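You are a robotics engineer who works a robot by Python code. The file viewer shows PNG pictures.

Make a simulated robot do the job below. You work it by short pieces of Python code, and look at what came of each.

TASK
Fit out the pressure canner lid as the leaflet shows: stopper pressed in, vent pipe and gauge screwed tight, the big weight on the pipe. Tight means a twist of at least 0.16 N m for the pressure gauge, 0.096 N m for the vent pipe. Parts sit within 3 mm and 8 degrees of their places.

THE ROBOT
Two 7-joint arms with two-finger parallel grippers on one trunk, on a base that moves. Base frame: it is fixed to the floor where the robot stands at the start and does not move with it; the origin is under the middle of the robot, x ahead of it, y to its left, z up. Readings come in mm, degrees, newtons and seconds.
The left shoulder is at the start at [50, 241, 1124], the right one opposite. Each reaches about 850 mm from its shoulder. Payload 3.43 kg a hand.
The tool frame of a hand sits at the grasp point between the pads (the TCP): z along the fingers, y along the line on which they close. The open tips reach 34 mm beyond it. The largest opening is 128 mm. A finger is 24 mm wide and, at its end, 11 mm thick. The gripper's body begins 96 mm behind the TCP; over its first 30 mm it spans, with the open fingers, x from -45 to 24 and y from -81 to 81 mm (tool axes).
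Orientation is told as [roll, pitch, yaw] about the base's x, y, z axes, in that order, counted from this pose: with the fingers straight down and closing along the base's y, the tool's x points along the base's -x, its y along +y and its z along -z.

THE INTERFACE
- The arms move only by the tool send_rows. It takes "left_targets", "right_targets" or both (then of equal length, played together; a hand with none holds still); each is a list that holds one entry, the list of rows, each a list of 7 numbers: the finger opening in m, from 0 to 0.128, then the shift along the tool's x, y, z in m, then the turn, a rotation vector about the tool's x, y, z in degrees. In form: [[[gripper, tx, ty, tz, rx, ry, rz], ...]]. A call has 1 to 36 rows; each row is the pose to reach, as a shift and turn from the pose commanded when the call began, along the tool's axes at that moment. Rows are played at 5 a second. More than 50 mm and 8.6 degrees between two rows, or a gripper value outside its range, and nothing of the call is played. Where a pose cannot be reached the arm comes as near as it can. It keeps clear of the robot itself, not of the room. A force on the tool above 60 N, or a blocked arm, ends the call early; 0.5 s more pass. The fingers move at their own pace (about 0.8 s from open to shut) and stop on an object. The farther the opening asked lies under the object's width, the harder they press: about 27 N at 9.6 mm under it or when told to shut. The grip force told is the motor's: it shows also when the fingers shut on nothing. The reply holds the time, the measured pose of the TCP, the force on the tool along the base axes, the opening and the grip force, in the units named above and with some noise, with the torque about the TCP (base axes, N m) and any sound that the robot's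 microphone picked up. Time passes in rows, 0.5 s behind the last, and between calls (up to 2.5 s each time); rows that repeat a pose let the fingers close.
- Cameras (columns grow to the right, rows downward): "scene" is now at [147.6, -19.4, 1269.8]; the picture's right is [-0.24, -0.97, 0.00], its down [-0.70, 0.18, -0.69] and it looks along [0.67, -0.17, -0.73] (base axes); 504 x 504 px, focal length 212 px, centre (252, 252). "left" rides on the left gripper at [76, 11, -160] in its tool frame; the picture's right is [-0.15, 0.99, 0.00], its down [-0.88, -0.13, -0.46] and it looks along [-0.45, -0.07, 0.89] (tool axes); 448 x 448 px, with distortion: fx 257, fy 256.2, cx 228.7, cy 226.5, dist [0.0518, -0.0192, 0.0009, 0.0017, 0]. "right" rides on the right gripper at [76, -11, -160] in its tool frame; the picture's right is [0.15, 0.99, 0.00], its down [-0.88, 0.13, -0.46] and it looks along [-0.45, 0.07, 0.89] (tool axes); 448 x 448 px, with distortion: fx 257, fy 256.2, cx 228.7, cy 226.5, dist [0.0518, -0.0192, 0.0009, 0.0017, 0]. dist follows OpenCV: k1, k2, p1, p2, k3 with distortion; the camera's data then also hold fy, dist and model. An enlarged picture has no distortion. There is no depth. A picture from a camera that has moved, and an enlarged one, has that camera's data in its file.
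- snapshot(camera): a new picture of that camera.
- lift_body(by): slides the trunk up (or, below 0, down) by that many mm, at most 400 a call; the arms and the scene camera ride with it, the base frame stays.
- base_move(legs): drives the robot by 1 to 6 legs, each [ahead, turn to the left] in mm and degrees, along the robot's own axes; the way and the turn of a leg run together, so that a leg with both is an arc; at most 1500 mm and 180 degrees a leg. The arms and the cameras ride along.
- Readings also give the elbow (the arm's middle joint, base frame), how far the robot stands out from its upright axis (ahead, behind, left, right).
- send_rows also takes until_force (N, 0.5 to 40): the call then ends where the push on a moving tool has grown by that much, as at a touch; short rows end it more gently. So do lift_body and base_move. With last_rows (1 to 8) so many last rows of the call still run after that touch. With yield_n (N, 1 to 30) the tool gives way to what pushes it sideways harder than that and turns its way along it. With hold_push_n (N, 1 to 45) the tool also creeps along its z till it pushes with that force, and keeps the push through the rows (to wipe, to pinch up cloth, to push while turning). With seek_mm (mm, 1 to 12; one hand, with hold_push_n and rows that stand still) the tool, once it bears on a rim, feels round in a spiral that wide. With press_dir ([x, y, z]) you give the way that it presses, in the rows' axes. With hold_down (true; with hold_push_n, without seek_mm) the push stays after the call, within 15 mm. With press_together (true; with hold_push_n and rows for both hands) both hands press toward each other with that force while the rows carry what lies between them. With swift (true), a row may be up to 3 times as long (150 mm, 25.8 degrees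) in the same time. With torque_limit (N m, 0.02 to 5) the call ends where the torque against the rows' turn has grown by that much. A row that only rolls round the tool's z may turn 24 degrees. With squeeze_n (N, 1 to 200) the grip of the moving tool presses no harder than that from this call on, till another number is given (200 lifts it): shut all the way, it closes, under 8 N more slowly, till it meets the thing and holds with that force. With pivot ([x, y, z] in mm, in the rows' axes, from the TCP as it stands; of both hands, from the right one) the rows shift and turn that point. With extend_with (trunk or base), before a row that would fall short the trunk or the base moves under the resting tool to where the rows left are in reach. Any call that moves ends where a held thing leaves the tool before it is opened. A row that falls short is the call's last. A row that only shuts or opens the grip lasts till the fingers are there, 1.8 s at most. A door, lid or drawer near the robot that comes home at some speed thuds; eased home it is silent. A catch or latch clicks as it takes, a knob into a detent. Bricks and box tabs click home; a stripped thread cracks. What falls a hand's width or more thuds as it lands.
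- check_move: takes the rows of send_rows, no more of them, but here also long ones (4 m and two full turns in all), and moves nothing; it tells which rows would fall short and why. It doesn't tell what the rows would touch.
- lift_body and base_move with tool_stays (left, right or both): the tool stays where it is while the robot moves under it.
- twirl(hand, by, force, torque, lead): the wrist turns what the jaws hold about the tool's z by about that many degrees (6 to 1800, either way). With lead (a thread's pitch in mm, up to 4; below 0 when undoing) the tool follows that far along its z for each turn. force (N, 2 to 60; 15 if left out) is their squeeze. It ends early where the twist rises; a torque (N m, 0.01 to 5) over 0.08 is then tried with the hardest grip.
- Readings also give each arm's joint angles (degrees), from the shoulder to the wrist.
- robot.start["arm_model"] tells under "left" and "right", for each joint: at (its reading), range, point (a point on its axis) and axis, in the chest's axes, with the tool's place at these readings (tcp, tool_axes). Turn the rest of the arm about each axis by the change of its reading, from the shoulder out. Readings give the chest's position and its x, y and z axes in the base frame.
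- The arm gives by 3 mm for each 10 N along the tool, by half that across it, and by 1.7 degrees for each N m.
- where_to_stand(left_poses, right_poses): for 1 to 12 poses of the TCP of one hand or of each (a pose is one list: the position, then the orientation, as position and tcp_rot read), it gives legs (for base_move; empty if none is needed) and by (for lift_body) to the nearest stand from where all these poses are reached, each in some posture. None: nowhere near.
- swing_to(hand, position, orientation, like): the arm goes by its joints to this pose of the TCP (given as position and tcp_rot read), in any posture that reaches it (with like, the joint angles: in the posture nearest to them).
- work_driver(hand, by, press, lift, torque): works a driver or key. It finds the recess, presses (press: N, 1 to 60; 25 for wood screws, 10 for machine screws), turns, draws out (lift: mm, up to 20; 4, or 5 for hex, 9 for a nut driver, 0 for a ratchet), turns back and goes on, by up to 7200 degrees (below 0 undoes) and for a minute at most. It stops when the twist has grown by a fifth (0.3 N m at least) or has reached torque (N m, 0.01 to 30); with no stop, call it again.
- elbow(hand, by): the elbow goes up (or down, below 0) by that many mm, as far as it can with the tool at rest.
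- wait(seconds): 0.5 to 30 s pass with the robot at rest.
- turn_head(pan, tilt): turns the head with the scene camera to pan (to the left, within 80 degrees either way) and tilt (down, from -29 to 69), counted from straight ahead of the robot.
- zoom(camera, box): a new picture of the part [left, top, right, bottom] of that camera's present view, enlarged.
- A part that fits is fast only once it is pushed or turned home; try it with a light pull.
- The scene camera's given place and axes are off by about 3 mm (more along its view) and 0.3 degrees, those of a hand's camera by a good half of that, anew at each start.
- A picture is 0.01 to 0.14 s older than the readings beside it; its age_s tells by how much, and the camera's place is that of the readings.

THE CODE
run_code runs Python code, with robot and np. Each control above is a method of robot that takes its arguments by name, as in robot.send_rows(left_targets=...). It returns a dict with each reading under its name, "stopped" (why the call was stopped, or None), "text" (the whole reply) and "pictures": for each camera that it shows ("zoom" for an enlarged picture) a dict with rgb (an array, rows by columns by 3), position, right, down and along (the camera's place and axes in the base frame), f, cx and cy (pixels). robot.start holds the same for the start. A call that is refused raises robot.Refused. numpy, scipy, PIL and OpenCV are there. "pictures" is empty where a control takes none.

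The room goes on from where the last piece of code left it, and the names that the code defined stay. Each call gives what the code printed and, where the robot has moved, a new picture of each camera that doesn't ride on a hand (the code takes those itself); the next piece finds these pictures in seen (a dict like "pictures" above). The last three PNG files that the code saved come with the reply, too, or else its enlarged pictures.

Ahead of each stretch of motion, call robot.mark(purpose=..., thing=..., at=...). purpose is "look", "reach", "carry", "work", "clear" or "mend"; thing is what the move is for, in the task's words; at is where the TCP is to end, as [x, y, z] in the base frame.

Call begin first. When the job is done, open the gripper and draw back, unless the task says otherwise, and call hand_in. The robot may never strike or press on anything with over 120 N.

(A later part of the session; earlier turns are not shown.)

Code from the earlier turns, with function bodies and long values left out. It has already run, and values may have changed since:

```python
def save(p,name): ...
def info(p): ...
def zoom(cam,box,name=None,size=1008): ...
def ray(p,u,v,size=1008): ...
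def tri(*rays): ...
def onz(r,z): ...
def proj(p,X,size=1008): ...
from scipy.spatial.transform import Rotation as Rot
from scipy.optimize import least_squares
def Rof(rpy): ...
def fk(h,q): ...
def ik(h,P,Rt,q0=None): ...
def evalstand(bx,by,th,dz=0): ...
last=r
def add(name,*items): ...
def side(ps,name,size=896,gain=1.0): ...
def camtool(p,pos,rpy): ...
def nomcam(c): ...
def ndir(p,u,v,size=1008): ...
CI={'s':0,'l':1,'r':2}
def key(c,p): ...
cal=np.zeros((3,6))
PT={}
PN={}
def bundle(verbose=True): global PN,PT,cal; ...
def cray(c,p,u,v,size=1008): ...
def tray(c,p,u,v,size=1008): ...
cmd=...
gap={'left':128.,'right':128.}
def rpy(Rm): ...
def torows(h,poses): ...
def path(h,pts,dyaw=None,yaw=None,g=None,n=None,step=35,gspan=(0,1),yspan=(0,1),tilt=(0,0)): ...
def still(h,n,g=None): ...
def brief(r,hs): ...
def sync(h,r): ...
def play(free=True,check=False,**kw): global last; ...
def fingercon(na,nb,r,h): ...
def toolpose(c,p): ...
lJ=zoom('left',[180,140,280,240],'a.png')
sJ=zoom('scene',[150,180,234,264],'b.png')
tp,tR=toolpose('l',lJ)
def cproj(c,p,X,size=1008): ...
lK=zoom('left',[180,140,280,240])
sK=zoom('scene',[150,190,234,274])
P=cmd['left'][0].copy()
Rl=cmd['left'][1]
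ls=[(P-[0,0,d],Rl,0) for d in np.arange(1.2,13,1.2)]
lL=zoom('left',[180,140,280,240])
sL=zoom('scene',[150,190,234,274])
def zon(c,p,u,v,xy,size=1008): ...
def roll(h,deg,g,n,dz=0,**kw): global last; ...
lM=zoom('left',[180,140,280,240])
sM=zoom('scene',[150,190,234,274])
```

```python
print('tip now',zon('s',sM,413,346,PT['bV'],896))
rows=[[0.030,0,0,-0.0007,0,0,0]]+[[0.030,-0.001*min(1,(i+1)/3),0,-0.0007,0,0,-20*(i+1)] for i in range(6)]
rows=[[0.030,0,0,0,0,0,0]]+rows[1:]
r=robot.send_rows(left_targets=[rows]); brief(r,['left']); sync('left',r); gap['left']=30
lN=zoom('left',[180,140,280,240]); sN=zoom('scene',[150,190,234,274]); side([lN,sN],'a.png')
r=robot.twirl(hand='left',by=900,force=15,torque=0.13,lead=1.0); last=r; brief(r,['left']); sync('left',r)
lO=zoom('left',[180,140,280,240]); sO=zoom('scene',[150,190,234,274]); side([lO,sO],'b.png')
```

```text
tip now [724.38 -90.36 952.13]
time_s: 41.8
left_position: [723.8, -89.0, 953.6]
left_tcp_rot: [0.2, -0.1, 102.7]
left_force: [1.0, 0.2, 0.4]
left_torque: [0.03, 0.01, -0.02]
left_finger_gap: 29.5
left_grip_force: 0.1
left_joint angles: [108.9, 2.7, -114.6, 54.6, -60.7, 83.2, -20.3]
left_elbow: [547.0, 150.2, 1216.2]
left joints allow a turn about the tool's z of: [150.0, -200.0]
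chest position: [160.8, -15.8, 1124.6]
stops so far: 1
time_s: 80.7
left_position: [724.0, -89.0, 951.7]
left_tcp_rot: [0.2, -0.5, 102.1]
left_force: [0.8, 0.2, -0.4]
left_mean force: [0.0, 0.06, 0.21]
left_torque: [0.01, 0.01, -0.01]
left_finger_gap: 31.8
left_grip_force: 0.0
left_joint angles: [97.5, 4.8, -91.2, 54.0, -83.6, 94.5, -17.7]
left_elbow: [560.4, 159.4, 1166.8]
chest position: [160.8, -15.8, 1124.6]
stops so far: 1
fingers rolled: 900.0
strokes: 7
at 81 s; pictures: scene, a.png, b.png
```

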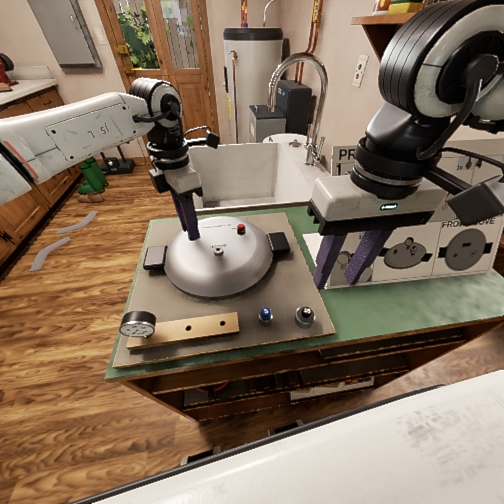

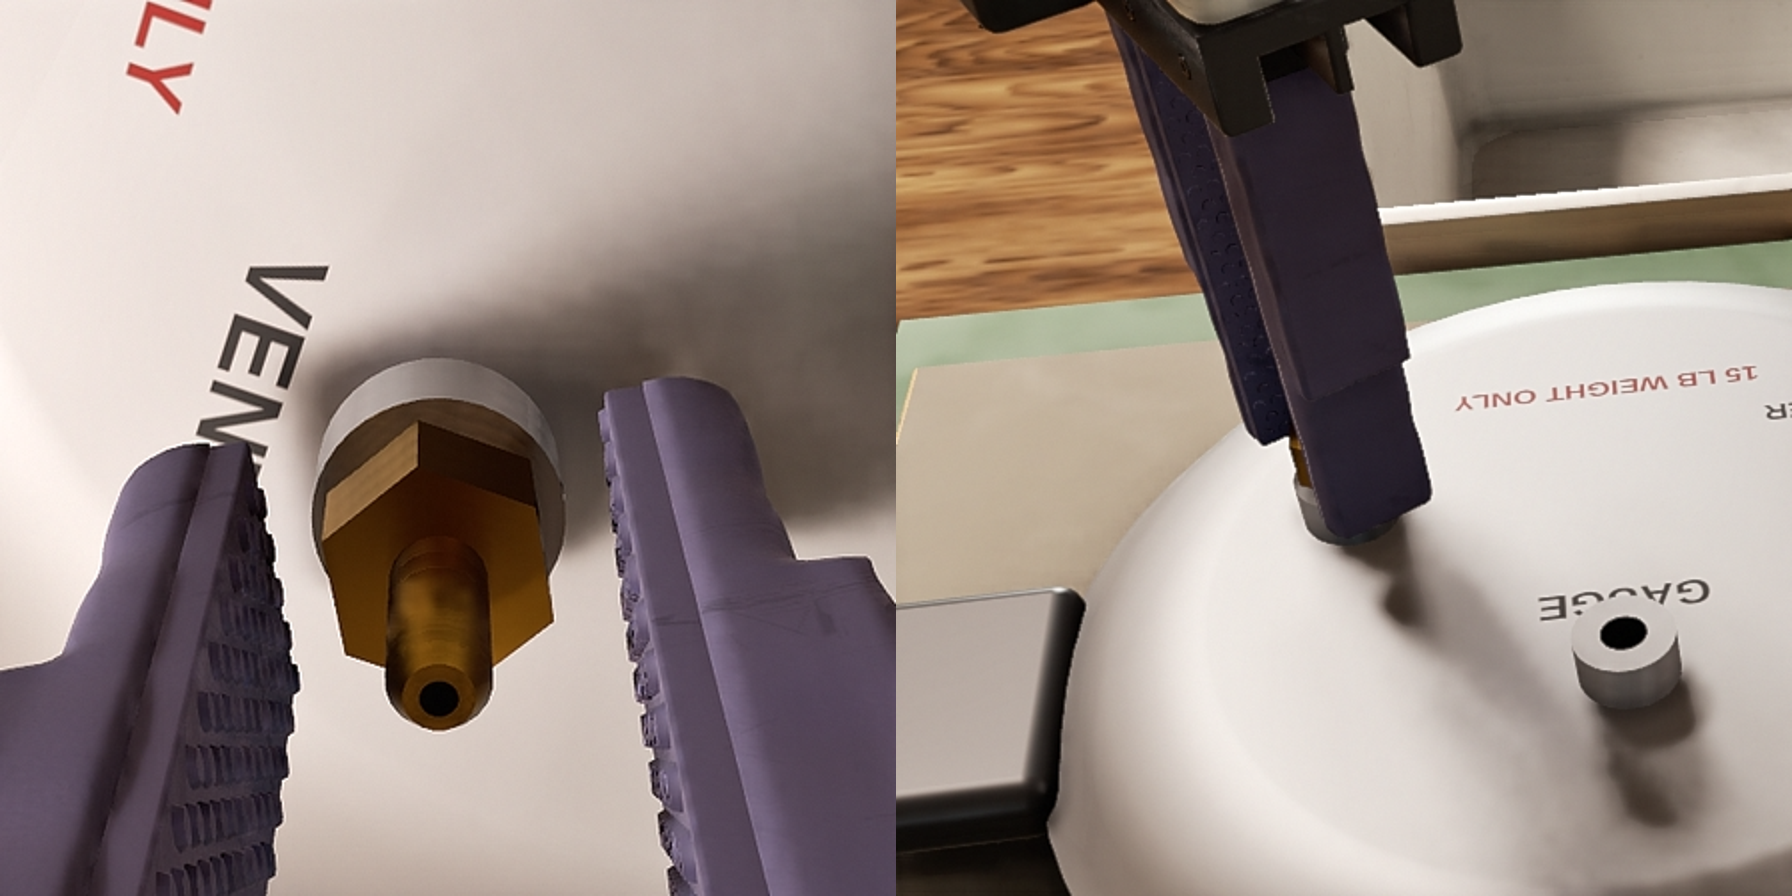

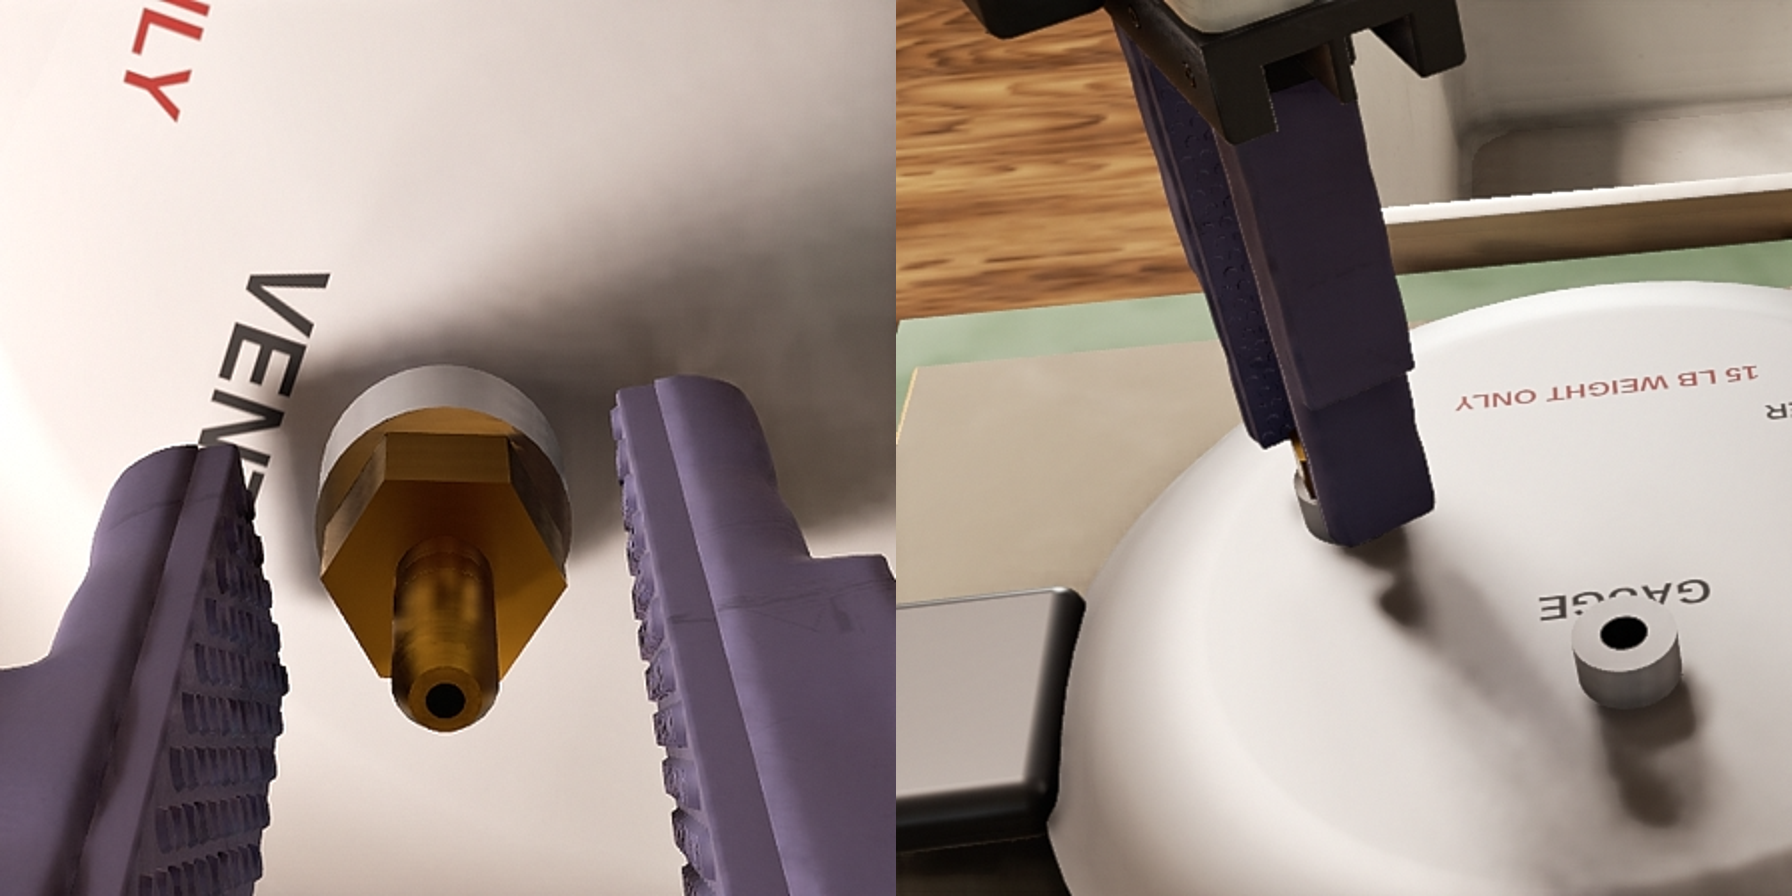

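```python
print(last['text'][-400:]); print([k for k in last.keys()])
def tproj(c,p,X,size=896):
    o,Rc=nomcam(c); q=Rot.from_rotvec(np.radians(cal[CI[c],:3])).as_matrix().T@(Rc.T@(np.array(X,float)-o)-cal[CI[c],3:])
    return (q[:2]/q[2]*p['f']+[p['cx'],p['cy']])*size/p['rgb'].shape[1]
def circtop(c,p,C,rad):
    a=np.radians(np.arange(0,360,1.)); Q=np.array([tproj(c,p,np.array(C)+[rad*np.cos(t),rad*np.sin(t),0]) for t in a]); return Q[:,1].min(),Q[:,0].min(),Q[:,0].max()
for nm,p,zb,vtop,tip in [('L',lL,954.3-915,409.5,(446,709)),('M',lM,953.8-915,411.5,(446,709)),('N',lN,953.8-915,399,(439,699)),('O',lO,951.4-915,406,(445,701))]:
    s=least_squares(lambda x:np.r_[circtop('l',p,[x[0],x[1],zb],11.5)[0]-vtop,tproj('l',p,x)-tip],[0,0,1.5])
    print(nm,s.x,'tip above boss',zb-s.x[2])
p=zoom('left',[195,170,270,245],'a.png')
```

```text
4.5, -92.1, 129.8, -64.5, 95.2, -98.8]
right_elbow: [289.7, -528.1, 1213.1]
trunk travel left (down, up): [-296.0, 105.0]
robot x, y, heading: [160.7, -16.0, -11.0]
stands out: [637.0, 280.0, 310.0, 541.0]
chest position: [160.8, -15.8, 1124.6]
chest axes: [[0.9815, -0.1916, 0.0], [0.1916, 0.9815, 0.0], [0.0, 0.0, 1.0]]
head pan, tilt: [-14.0, 46.6]
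stops so far: 1
fingers rolled: 900.0
strokes: 7
['stopped', 'text', 'time_s', 'left_position', 'left_tcp_rot', 'left_force', 'left_mean force', 'left_torque', 'left_finger_gap', 'left_grip_force', 'left_joint angles', 'left_elbow', 'right_position', 'right_tcp_rot', 'right_force', 'right_mean force', 'right_torque', 'right_finger_gap', 'right_grip_force', 'right_joint angles', 'right_elbow', 'trunk travel left (down, up)', 'robot x, y, heading', 'stands out', 'chest position', 'chest axes', 'head pan, tilt', 'stops so far', 'fingers rolled', 'strokes', 'pictures']
L [-0.9516 -0.2173  1.408 ] tip above boss 37.89202984489436
M [-0.9723 -0.2203  1.4518] tip above boss 37.34818032659646
N [ 0.2484 -0.5834  0.8075] tip above boss 37.992516809969096
O [ 0.3185 -0.1101  0.1591] tip above boss 36.24092318494687
at 81 s; pictures: a.png
```

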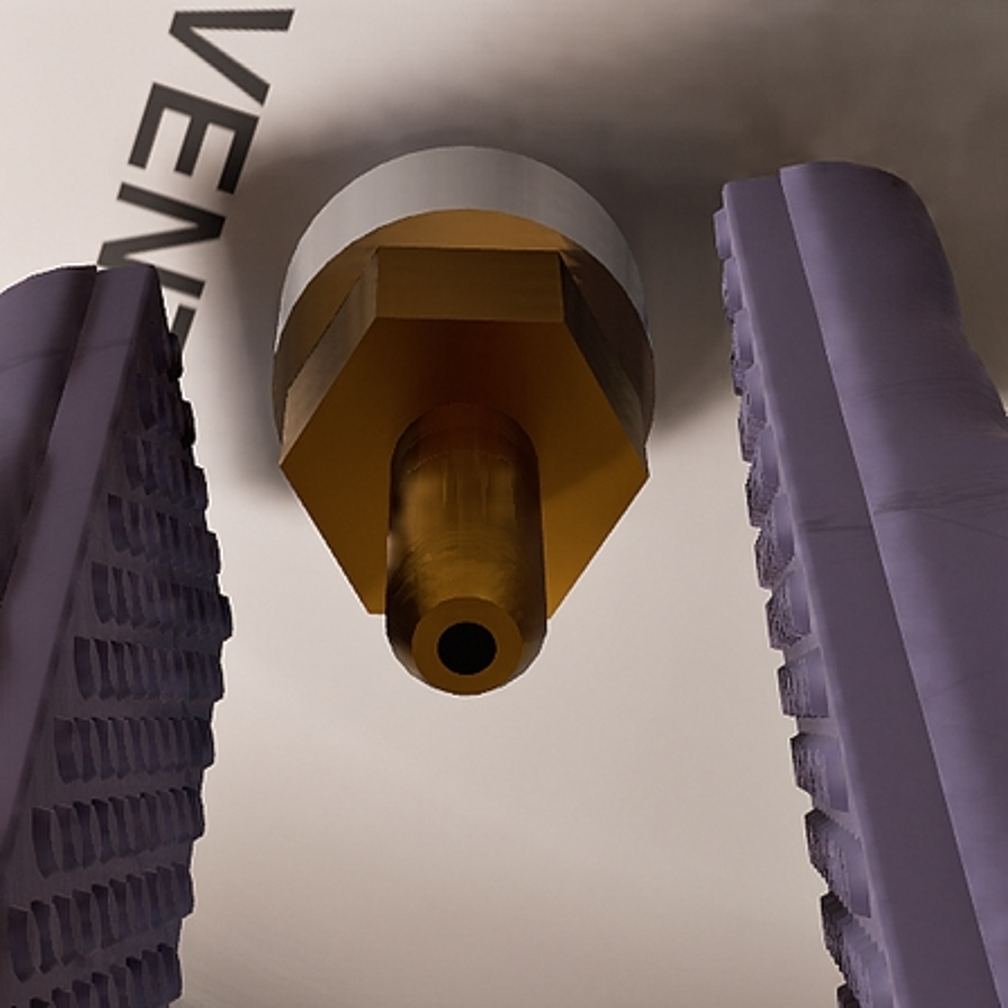

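```python
r=robot.twirl(hand='left',by=600,force=15,torque=0.13,lead=0.8); last=r; brief(r,['left']); sync('left',r)
lP=zoom('left',[180,140,280,240]); sP=zoom('scene',[150,190,234,274]); side([lP,sP],'b.png')
p=zoom('left',[195,170,270,245],'a.png')
```

```text
time_s: 89.1
left_position: [724.1, -89.3, 951.8]
left_tcp_rot: [0.2, -0.2, 81.5]
left_force: [-0.4, -0.2, -0.2]
left_mean force: [0.07, -0.34, 0.48]
left_torque: [0.0, -0.05, 0.0]
left_finger_gap: 30.4
left_grip_force: 0.0
left_joint angles: [97.2, 5.0, -90.5, 54.3, -84.2, 94.6, -38.0]
left_elbow: [561.0, 161.6, 1161.6]
chest position: [160.8, -15.8, 1124.6]
stops so far: 1
fingers rolled: 11.0
strokes: 2
stopped: the twist at the wrist rose to the torque asked for
at 89 s; pictures: scene, b.png, a.png
```

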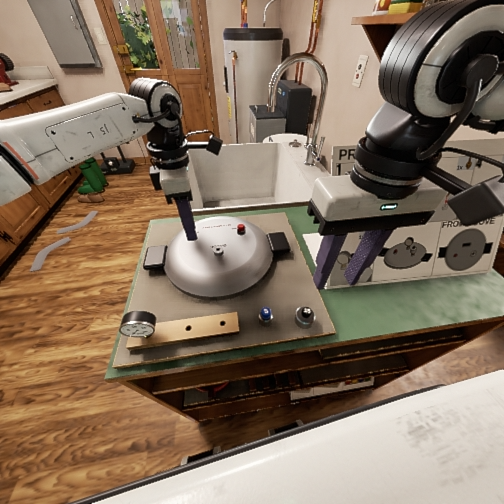

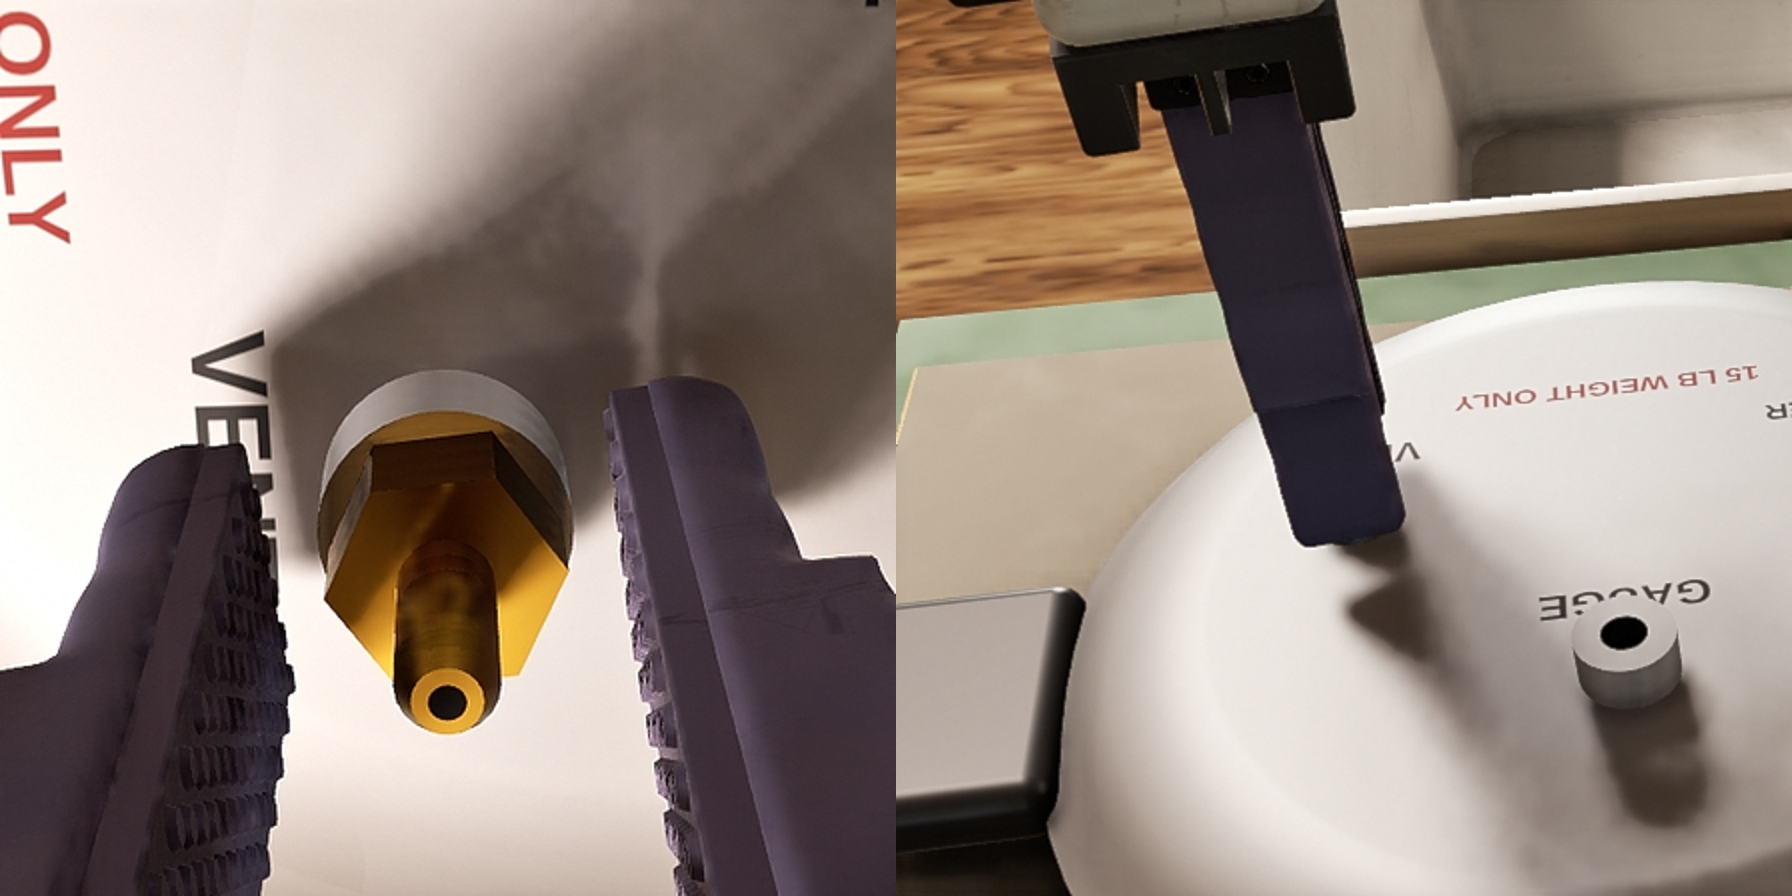

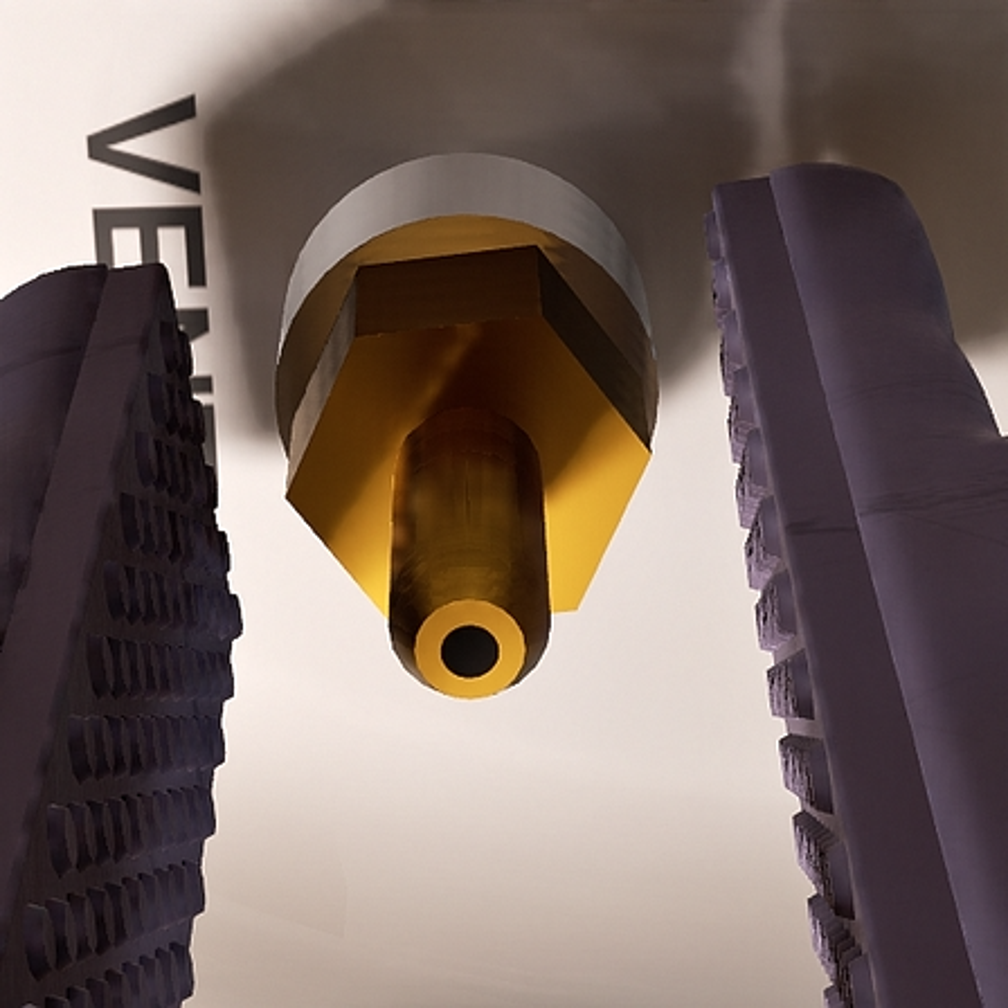

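```python
rows=[[0.030,0,0,0,0,0,-14.4],[0.030,0,0,0,0,0,-28.8],[0.030,0,0,0,0,0,-28.8],[0.0,0,0,0,0,0,-28.8],[0.0,0,0,0,0,0,-28.8]]
r=robot.send_rows(left_targets=[rows],squeeze_n=200); brief(r,['left'])
lQ=zoom('left',[180,140,280,240])
r=roll('left',36,0,36,torque_limit=0.12)
lR=zoom('left',[180,140,280,240]); side([lQ,lR],'a.png')
```

```text
time_s: 90.8
left_position: [724.2, -89.1, 951.8]
left_tcp_rot: [0.2, -0.2, 110.2]
left_force: [0.1, -0.1, 0.2]
left_mean force: [0.14, 0.01, 0.1]
left_torque: [0.0, -0.01, -0.01]
left_finger_gap: 19.7
left_grip_force: 27.1
left_joint angles: [97.4, 5.0, -91.0, 54.2, -83.6, 94.3, -9.4]
left_elbow: [561.5, 159.6, 1164.9]
left joints allow a turn about the tool's z of: [160.0, -180.0]
chest position: [160.8, -15.8, 1124.6]
stops so far: 1
time_s: 91.7
left_position: [724.1, -89.1, 951.8]
left_tcp_rot: [0.2, -0.2, 109.5]
left_force: [-0.6, 0.3, 0.4]
left_torque: [0.02, -0.02, -0.06]
left_finger_gap: 19.7
left_grip_force: 26.6
left_joint angles: [97.4, 5.0, -91.0, 54.2, -83.6, 94.4, -10.1]
left_elbow: [561.5, 159.6, 1164.9]
left joints allow a turn about the tool's z of: [160.0, -180.0]
chest position: [160.8, -15.8, 1124.6]
stops so far: 1
stopped in row 2 (left hand): the torque grew by the amount asked; the commanded pose is now the measured one
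at 92 s; pictures: scene, a.png
```

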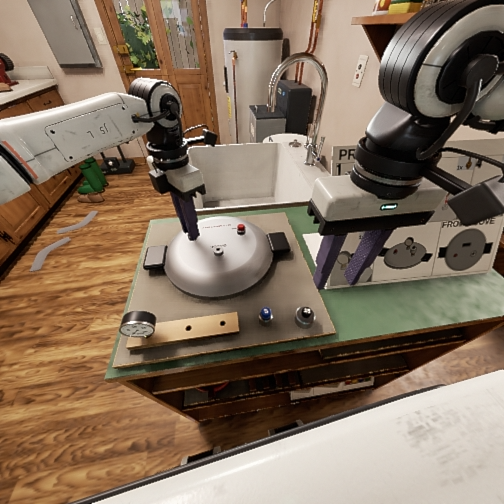

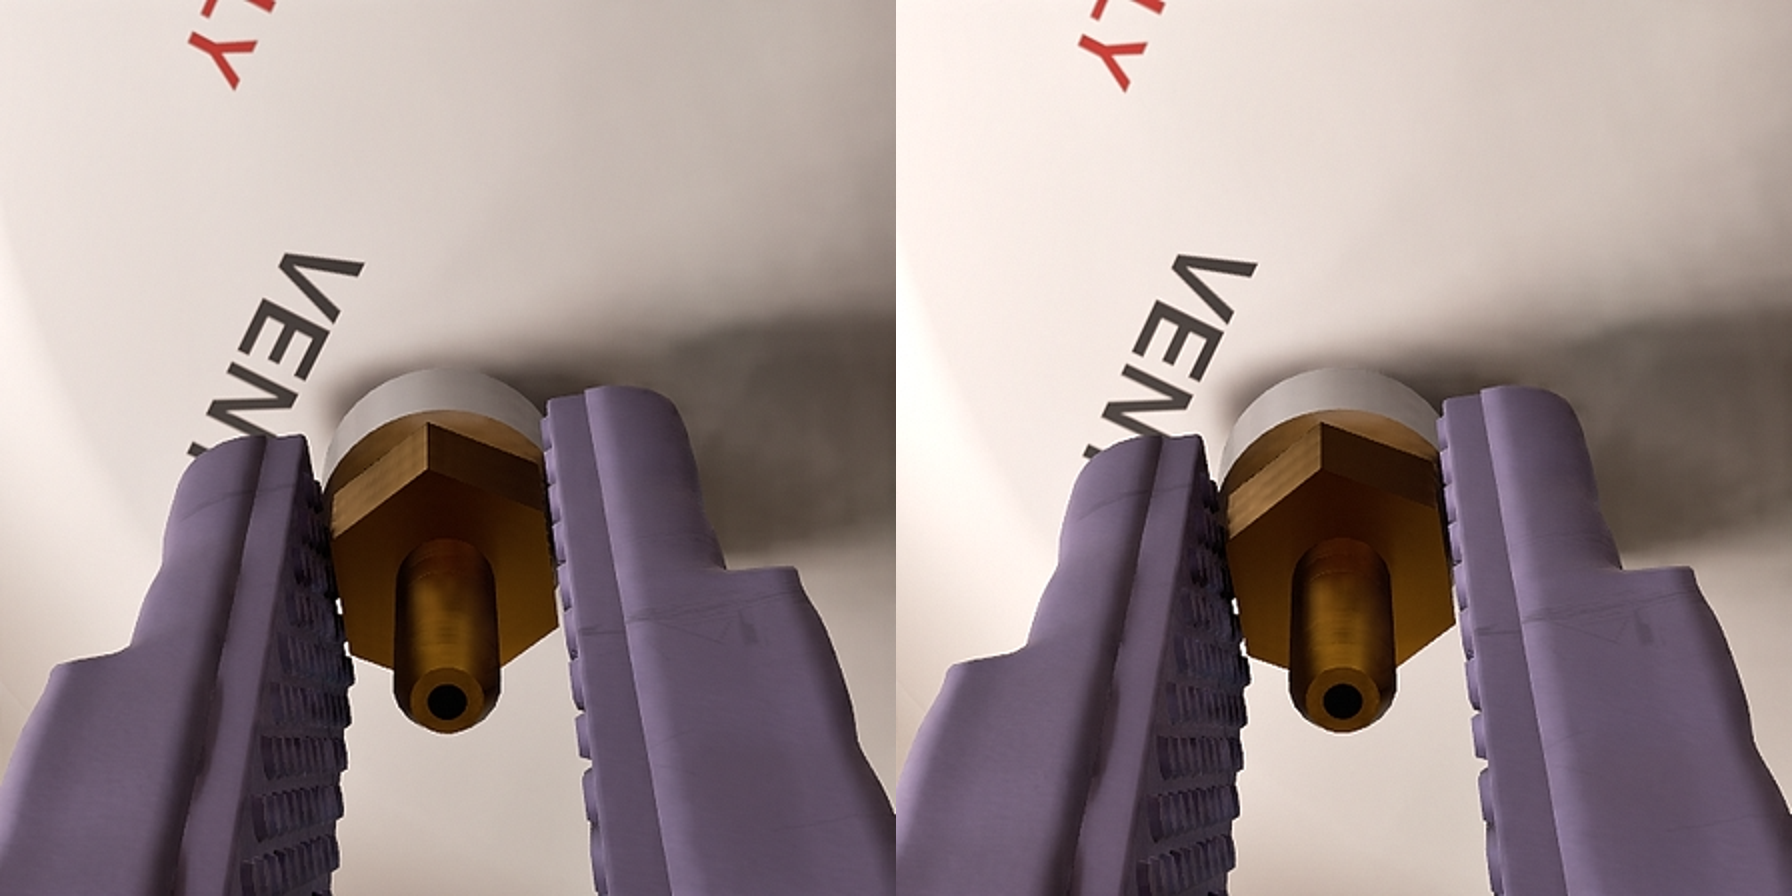

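```python
rows=[[0,0,0,0,0,0,0.5],[0,0,0,0,0,0,1.0]]
r=robot.send_rows(left_targets=[rows]); brief(r,['left'])
for i in range(2):
    r=robot.wait(seconds=0.5); print(r['left_torque'],r['left_tcp_rot'],r['left_mean force'])
sync('left',r)
```

```text
time_s: 92.2
left_position: [724.1, -89.1, 951.8]
left_tcp_rot: [0.2, -0.3, 109.2]
left_force: [-0.9, -0.9, 0.1]
left_torque: [-0.01, 0.02, 0.12]
left_finger_gap: 19.7
left_grip_force: 26.9
left_joint angles: [97.4, 5.0, -91.0, 54.2, -83.6, 94.4, -10.4]
left_elbow: [561.5, 159.6, 1164.9]
left joints allow a turn about the tool's z of: [160.0, -180.0]
chest position: [160.8, -15.8, 1124.5]
stops so far: 1
[-0.01, 0.0, 0.13] [0.2, -0.3, 109.2] [-0.13, -0.16, 0.16]
[0.02, 0.01, 0.14] [0.2, -0.3, 109.2] [-0.34, -0.09, -0.12]
at 93 s; pictures: scene
```

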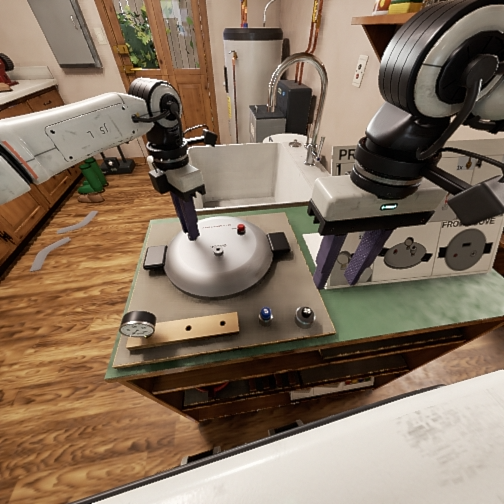

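```python
robot.mark(purpose='clear',thing='vent pipe',at=[724,-89,1000])
P=cmd['left'][0].copy(); Rl=cmd['left'][1]
gap['left']=46
ls=[(P,Rl,46)]*2+path('left',[P+[0,0,55],P+[0,0,85],[529.6,50.2,1040],[529.6,50.2,992]],yaw=73.3,yspan=(.15,.9))
play(left=ls,check=True)
robot.mark(purpose='reach',thing='pressure gauge',at=[529.6,50.2,942])
r=play(left=ls)
lS=zoom('left',[140,110,320,290],'a.png')
sS=zoom('scene',[90,270,190,370],'b.png')
sT=zoom('scene',[175,198,259,282],'c.png')
```

```text
every row is in reach
time_s: 97.0
left_position: [531.3, 50.4, 990.9]
left_tcp_rot: [-0.2, 0.0, 73.2]
left_force: [-0.8, 0.1, 0.5]
left_torque: [0.01, 0.03, 0.01]
left_finger_gap: 45.8
left_grip_force: 0.1
left_joint angles: [104.3, 40.6, -85.1, 121.5, -73.4, 96.2, -13.6]
left_elbow: [527.8, 350.2, 1191.7]
left joints allow a turn about the tool's z of: [160.0, -190.0]
chest position: [161.5, -14.1, 1126.3]
stops so far: 1
left err [ 1.7  0.2 -1.1]
at 97 s; pictures: scene, a.png, b.png, c.png
```

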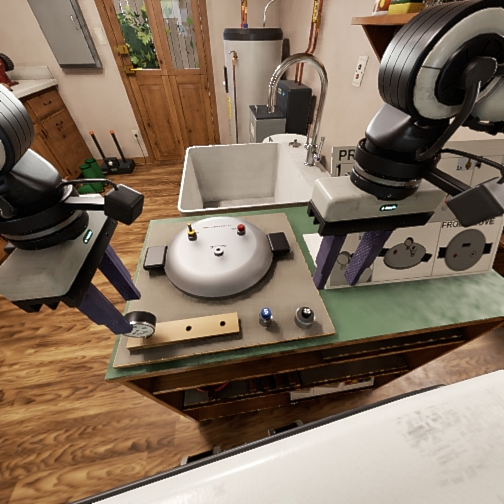

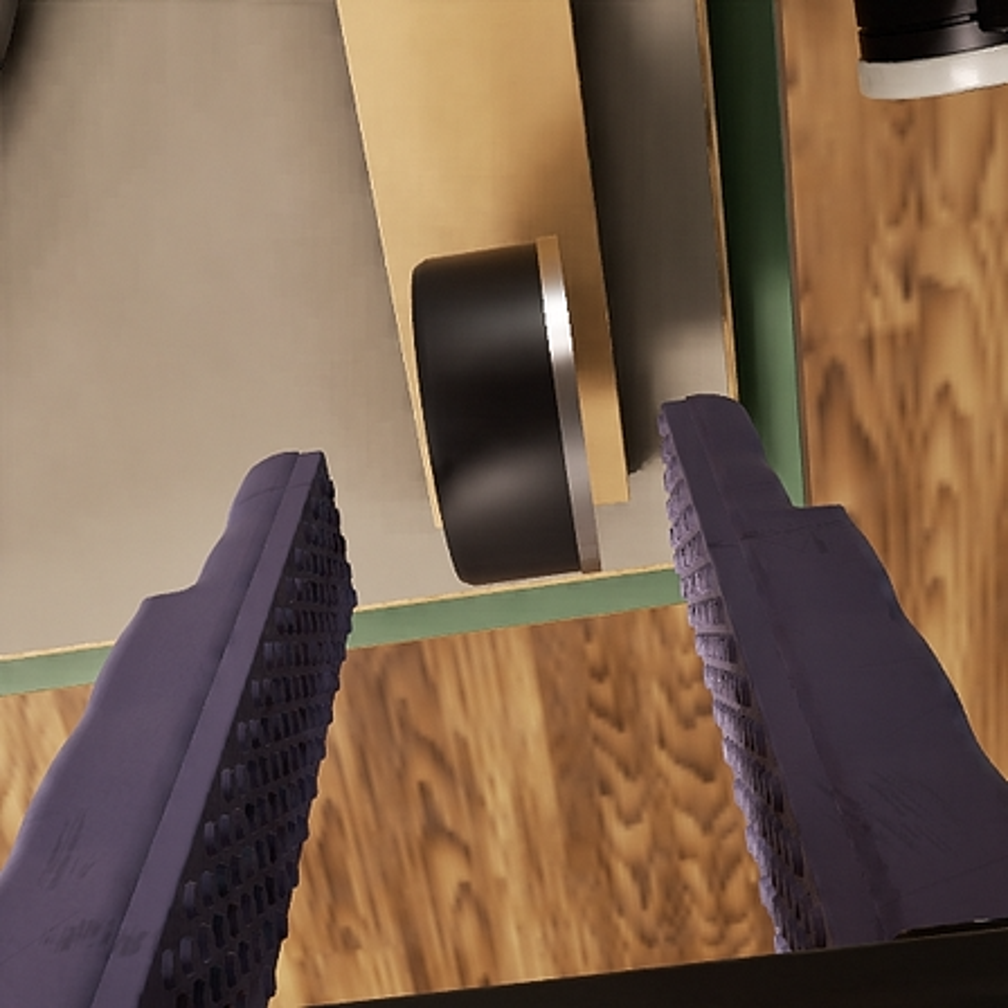

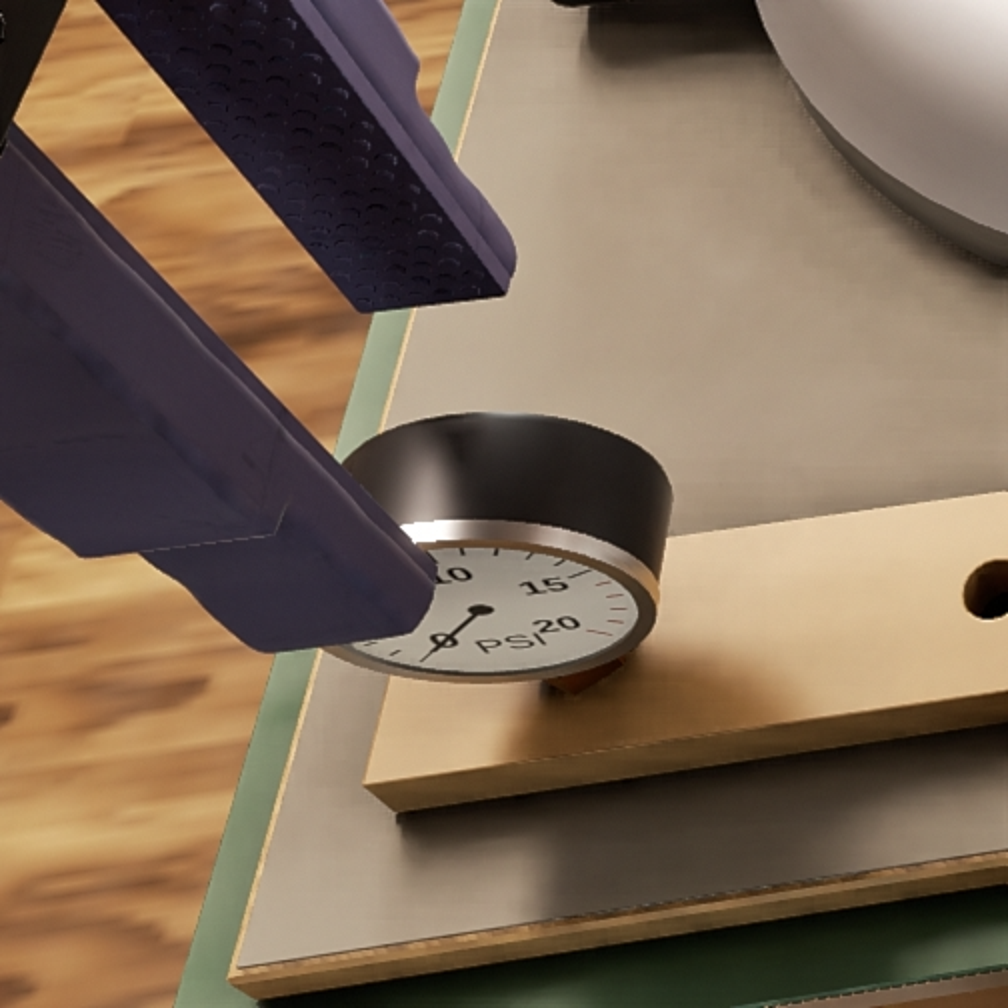

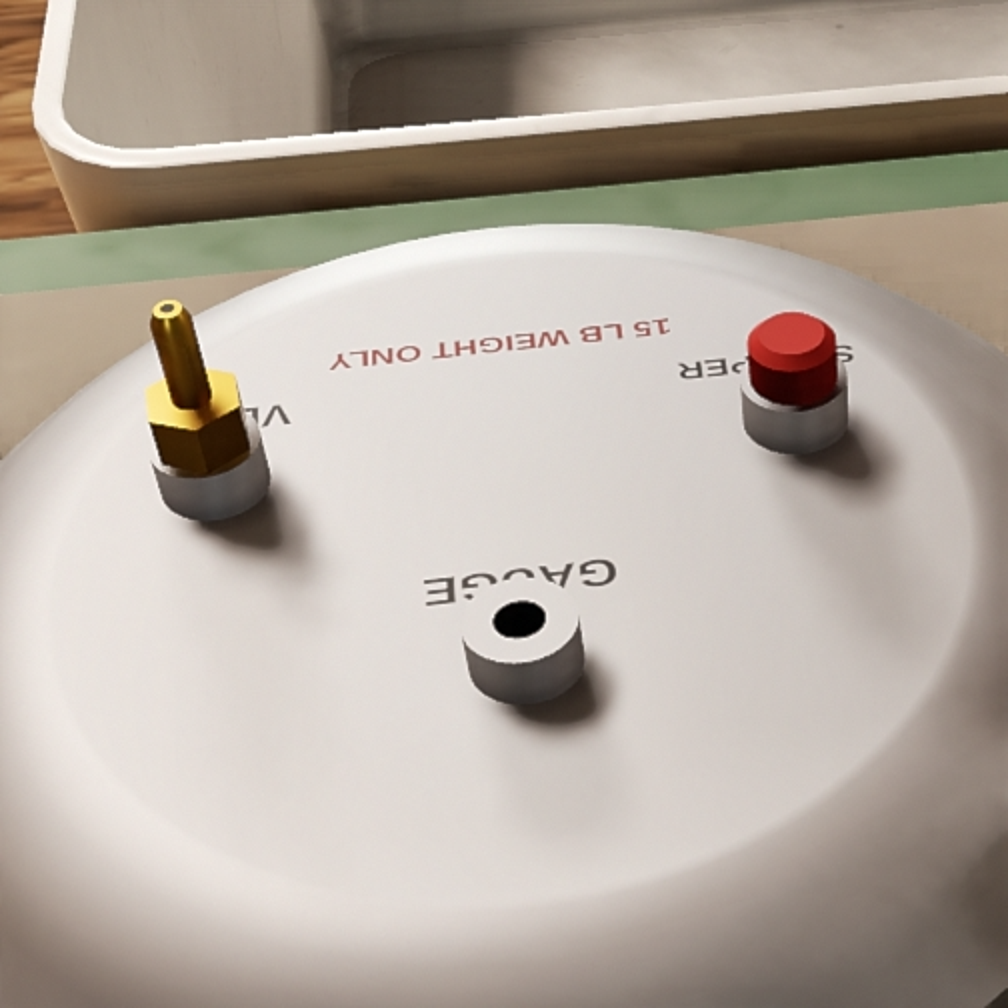

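```python
add('c3',('l',lS,627,501),('s',sS,363,785)); add('dial',('s',sS,481,610)); add('bG',('s',sT,519,619))
bundle()
def bis(a,b): d=a[1]+b[1]; return a[0],d/np.linalg.norm(d)
F=onz(bis(cray('l',lS,556,236),cray('l',lS,599,571)),PT['dial'][2]); B=onz(bis(cray('l',lS,412,262),cray('l',lS,461,585)),PT['dial'][2])
print(F,B,(F+B)/2)
tp,tR=toolpose('l',lS); print(tp,rpy(tR),cmd['left'][0],(F+B)/2-tp)
print('vent tip',zon('s',sT,167.5,308.5,PT['bV']),'stopper top',zon('s',sT,791,333,PT['bS']))
```

```text
chi2 67.6 dof 135
[[ 0.02 -0.17  0.   -1.77  2.62 -1.  ]
 [-0.05 -0.09 -0.14 -0.35  0.65  1.47]
 [ 0.1   0.05  0.21  1.74  1.47 -1.99]] [11.83 65.25]
tip [508.9 -22.  910.9] [0.3 0.3 0.8]
stop [490.8 -84.1 887.2] [0.3 0.3 0.8]
c1 [ 463.4 -107.2  875.4] [0.3 0.3 0.8]
c2 [ 501.4 -118.1  875.4] [0.3 0.3 0.8]
c3 [521.1  88.7 875.4] [0.4 0.4 0.8]
dial [519.4  53.  918.6] [0.5 0.3 1. ]
bG [ 647.  -132.9  915.2] [0.4 0.3 0.8]
bV [724.3 -90.3 915.2] [0.4 0.3 0.8]
bS [ 690.9 -209.5  915.2] [0.5 0.4 0.9]
w15 [ 434.9 -237.4  900.6] [0.7 0.4 1.3]
f1a [ 472.  -103.1  910.8] [0.6 0.3 1.4]
f1b [484.4 -59.3 910.6] [0.6 0.3 1.4]
stop2 [ 692.6 -209.2  975.2] [0.7 0.4 1.1]
rh [490.7 -84.2 875.4] [0.4 0.3 0.8]
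tip2 [ 722.8  -90.1 1003. ] [0.5 0.4 0.8]
[518.3  53.2 918.6] [540.9  46.4 918.6] [529.6  49.8 918.6]
[530.404   50.5442 990.0027] [-0.1873  0.0144 73.2667] [530.45  50.3  991.45] [ -0.804   -0.7442 -71.4027]
vent tip [724.35 -90.09 949.96] stopper top [ 690.9  -209.42  926.9 ]
at 97 s; pictures: none, as the robot has not moved
```

```python
cmd['left'][0]=np.array([530.4,50.5,990.6])
ls=path('left',[[529.6,49.8,968],[529.6,49.8,942]],g=36,n=5)
ls+= [(ls[-1][0],ls[-1][1],0)]*2
r=play(left=ls)
lU=zoom('left',[160,150,300,290],'a.png')
sU=zoom('scene',[90,270,190,370],'b.png')
```

```text
time_s: 99.1
left_position: [529.9, 49.9, 941.7]
left_tcp_rot: [-0.1, 0.0, 73.2]
left_force: [0.0, 0.5, 0.0]
left_mean force: [0.08, -0.09, 0.26]
left_torque: [-0.02, 0.02, 0.0]
left_finger_gap: 21.5
left_grip_force: 27.5
left_joint angles: [98.8, 40.9, -88.8, 124.1, -80.7, 92.1, -12.4]
left_elbow: [533.5, 349.2, 1163.4]
left joints allow a turn about the tool's z of: [160.0, -190.0]
chest position: [161.5, -14.1, 1126.3]
stops so far: 1
left err [ 0.3  0.1 -0.3]
at 99 s; pictures: scene, a.png, b.png
```

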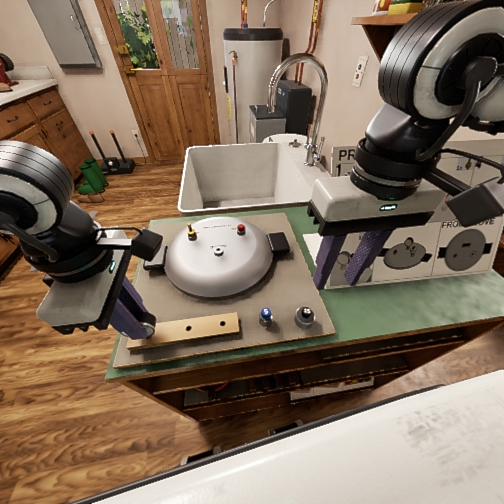

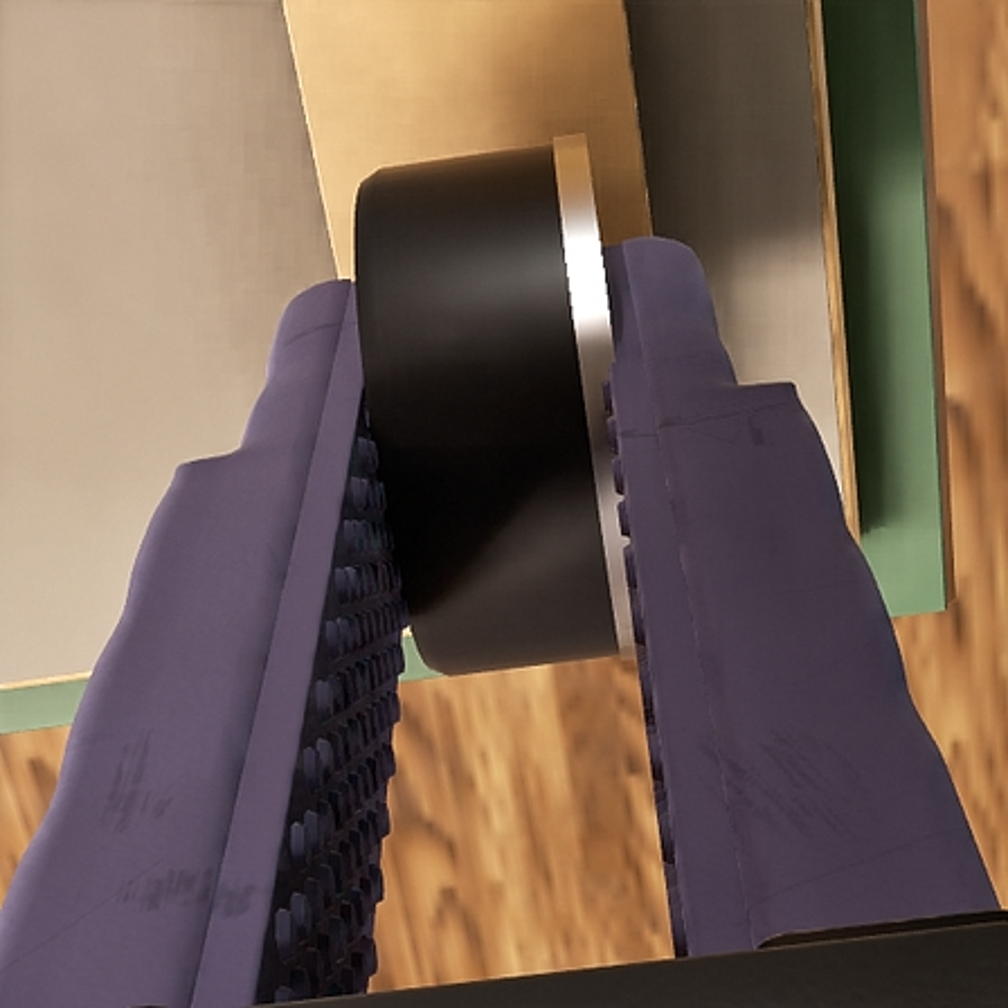

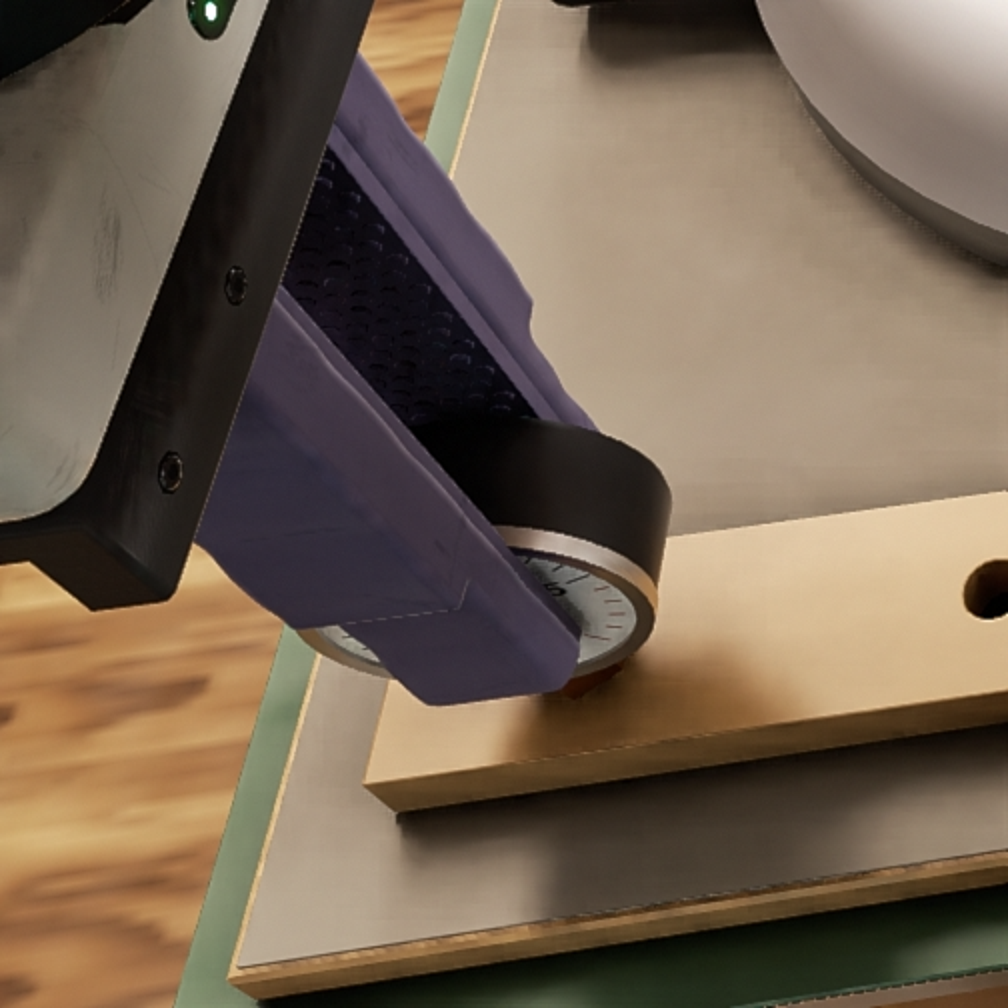

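```python
print(onz(bis(tray('l',lU,553,145),tray('l',lU,620,655)),23.3),onz(bis(tray('l',lU,378,169),tray('l',lU,442,674)),23.3))
robot.mark(purpose='carry',thing='pressure gauge',at=[647,-133,985])
P=cmd['left'][0]
ls=path('left',[P+[0,0,40],P+[0,0,85],[647,-132.9,1035],[647,-132.9,1003]],dyaw=181,yspan=(.08,.97))
print(len(ls)); play(left=ls,check=True)
r=play(left=ls)
lV=zoom('left',[160,150,300,290],'a.png')
sV=zoom('scene',[175,198,259,282],'b.png')
lV2=zoom('left',[20,0,440,420],'c.png')
```

```text
[-1.5  8.7 23.3] [ -1.2 -10.2  23.3]
33
left hand would fall short: row 30, 31, 32, 33 (row 30: joint 7 at its end (1 is at the shoulder); short by 3.0 mm and 38.0 degrees; another posture of the arm reaches the last pose; with extend_with the robot looks for a place from which the rows are in reach)
time_s: 105.9
left_position: [646.5, -132.2, 1005.4]
left_tcp_rot: [0.1, 0.1, -106.1]
left_force: [-0.5, 0.3, 0.1]
left_torque: [-0.02, 0.02, 0.02]
left_finger_gap: 21.4
left_grip_force: 26.8
left_joint angles: [114.4, 1.3, -105.8, 66.2, -61.8, 87.0, 145.5]
left_elbow: [532.5, 143.7, 1249.5]
left joints allow a turn about the tool's z of: [320.0, -30.0]
chest position: [161.7, -15.0, 1123.8]
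stops so far: 1
left err [-0.5  0.7  2.4]
at 106 s; pictures: scene, a.png, b.png, c.png
```

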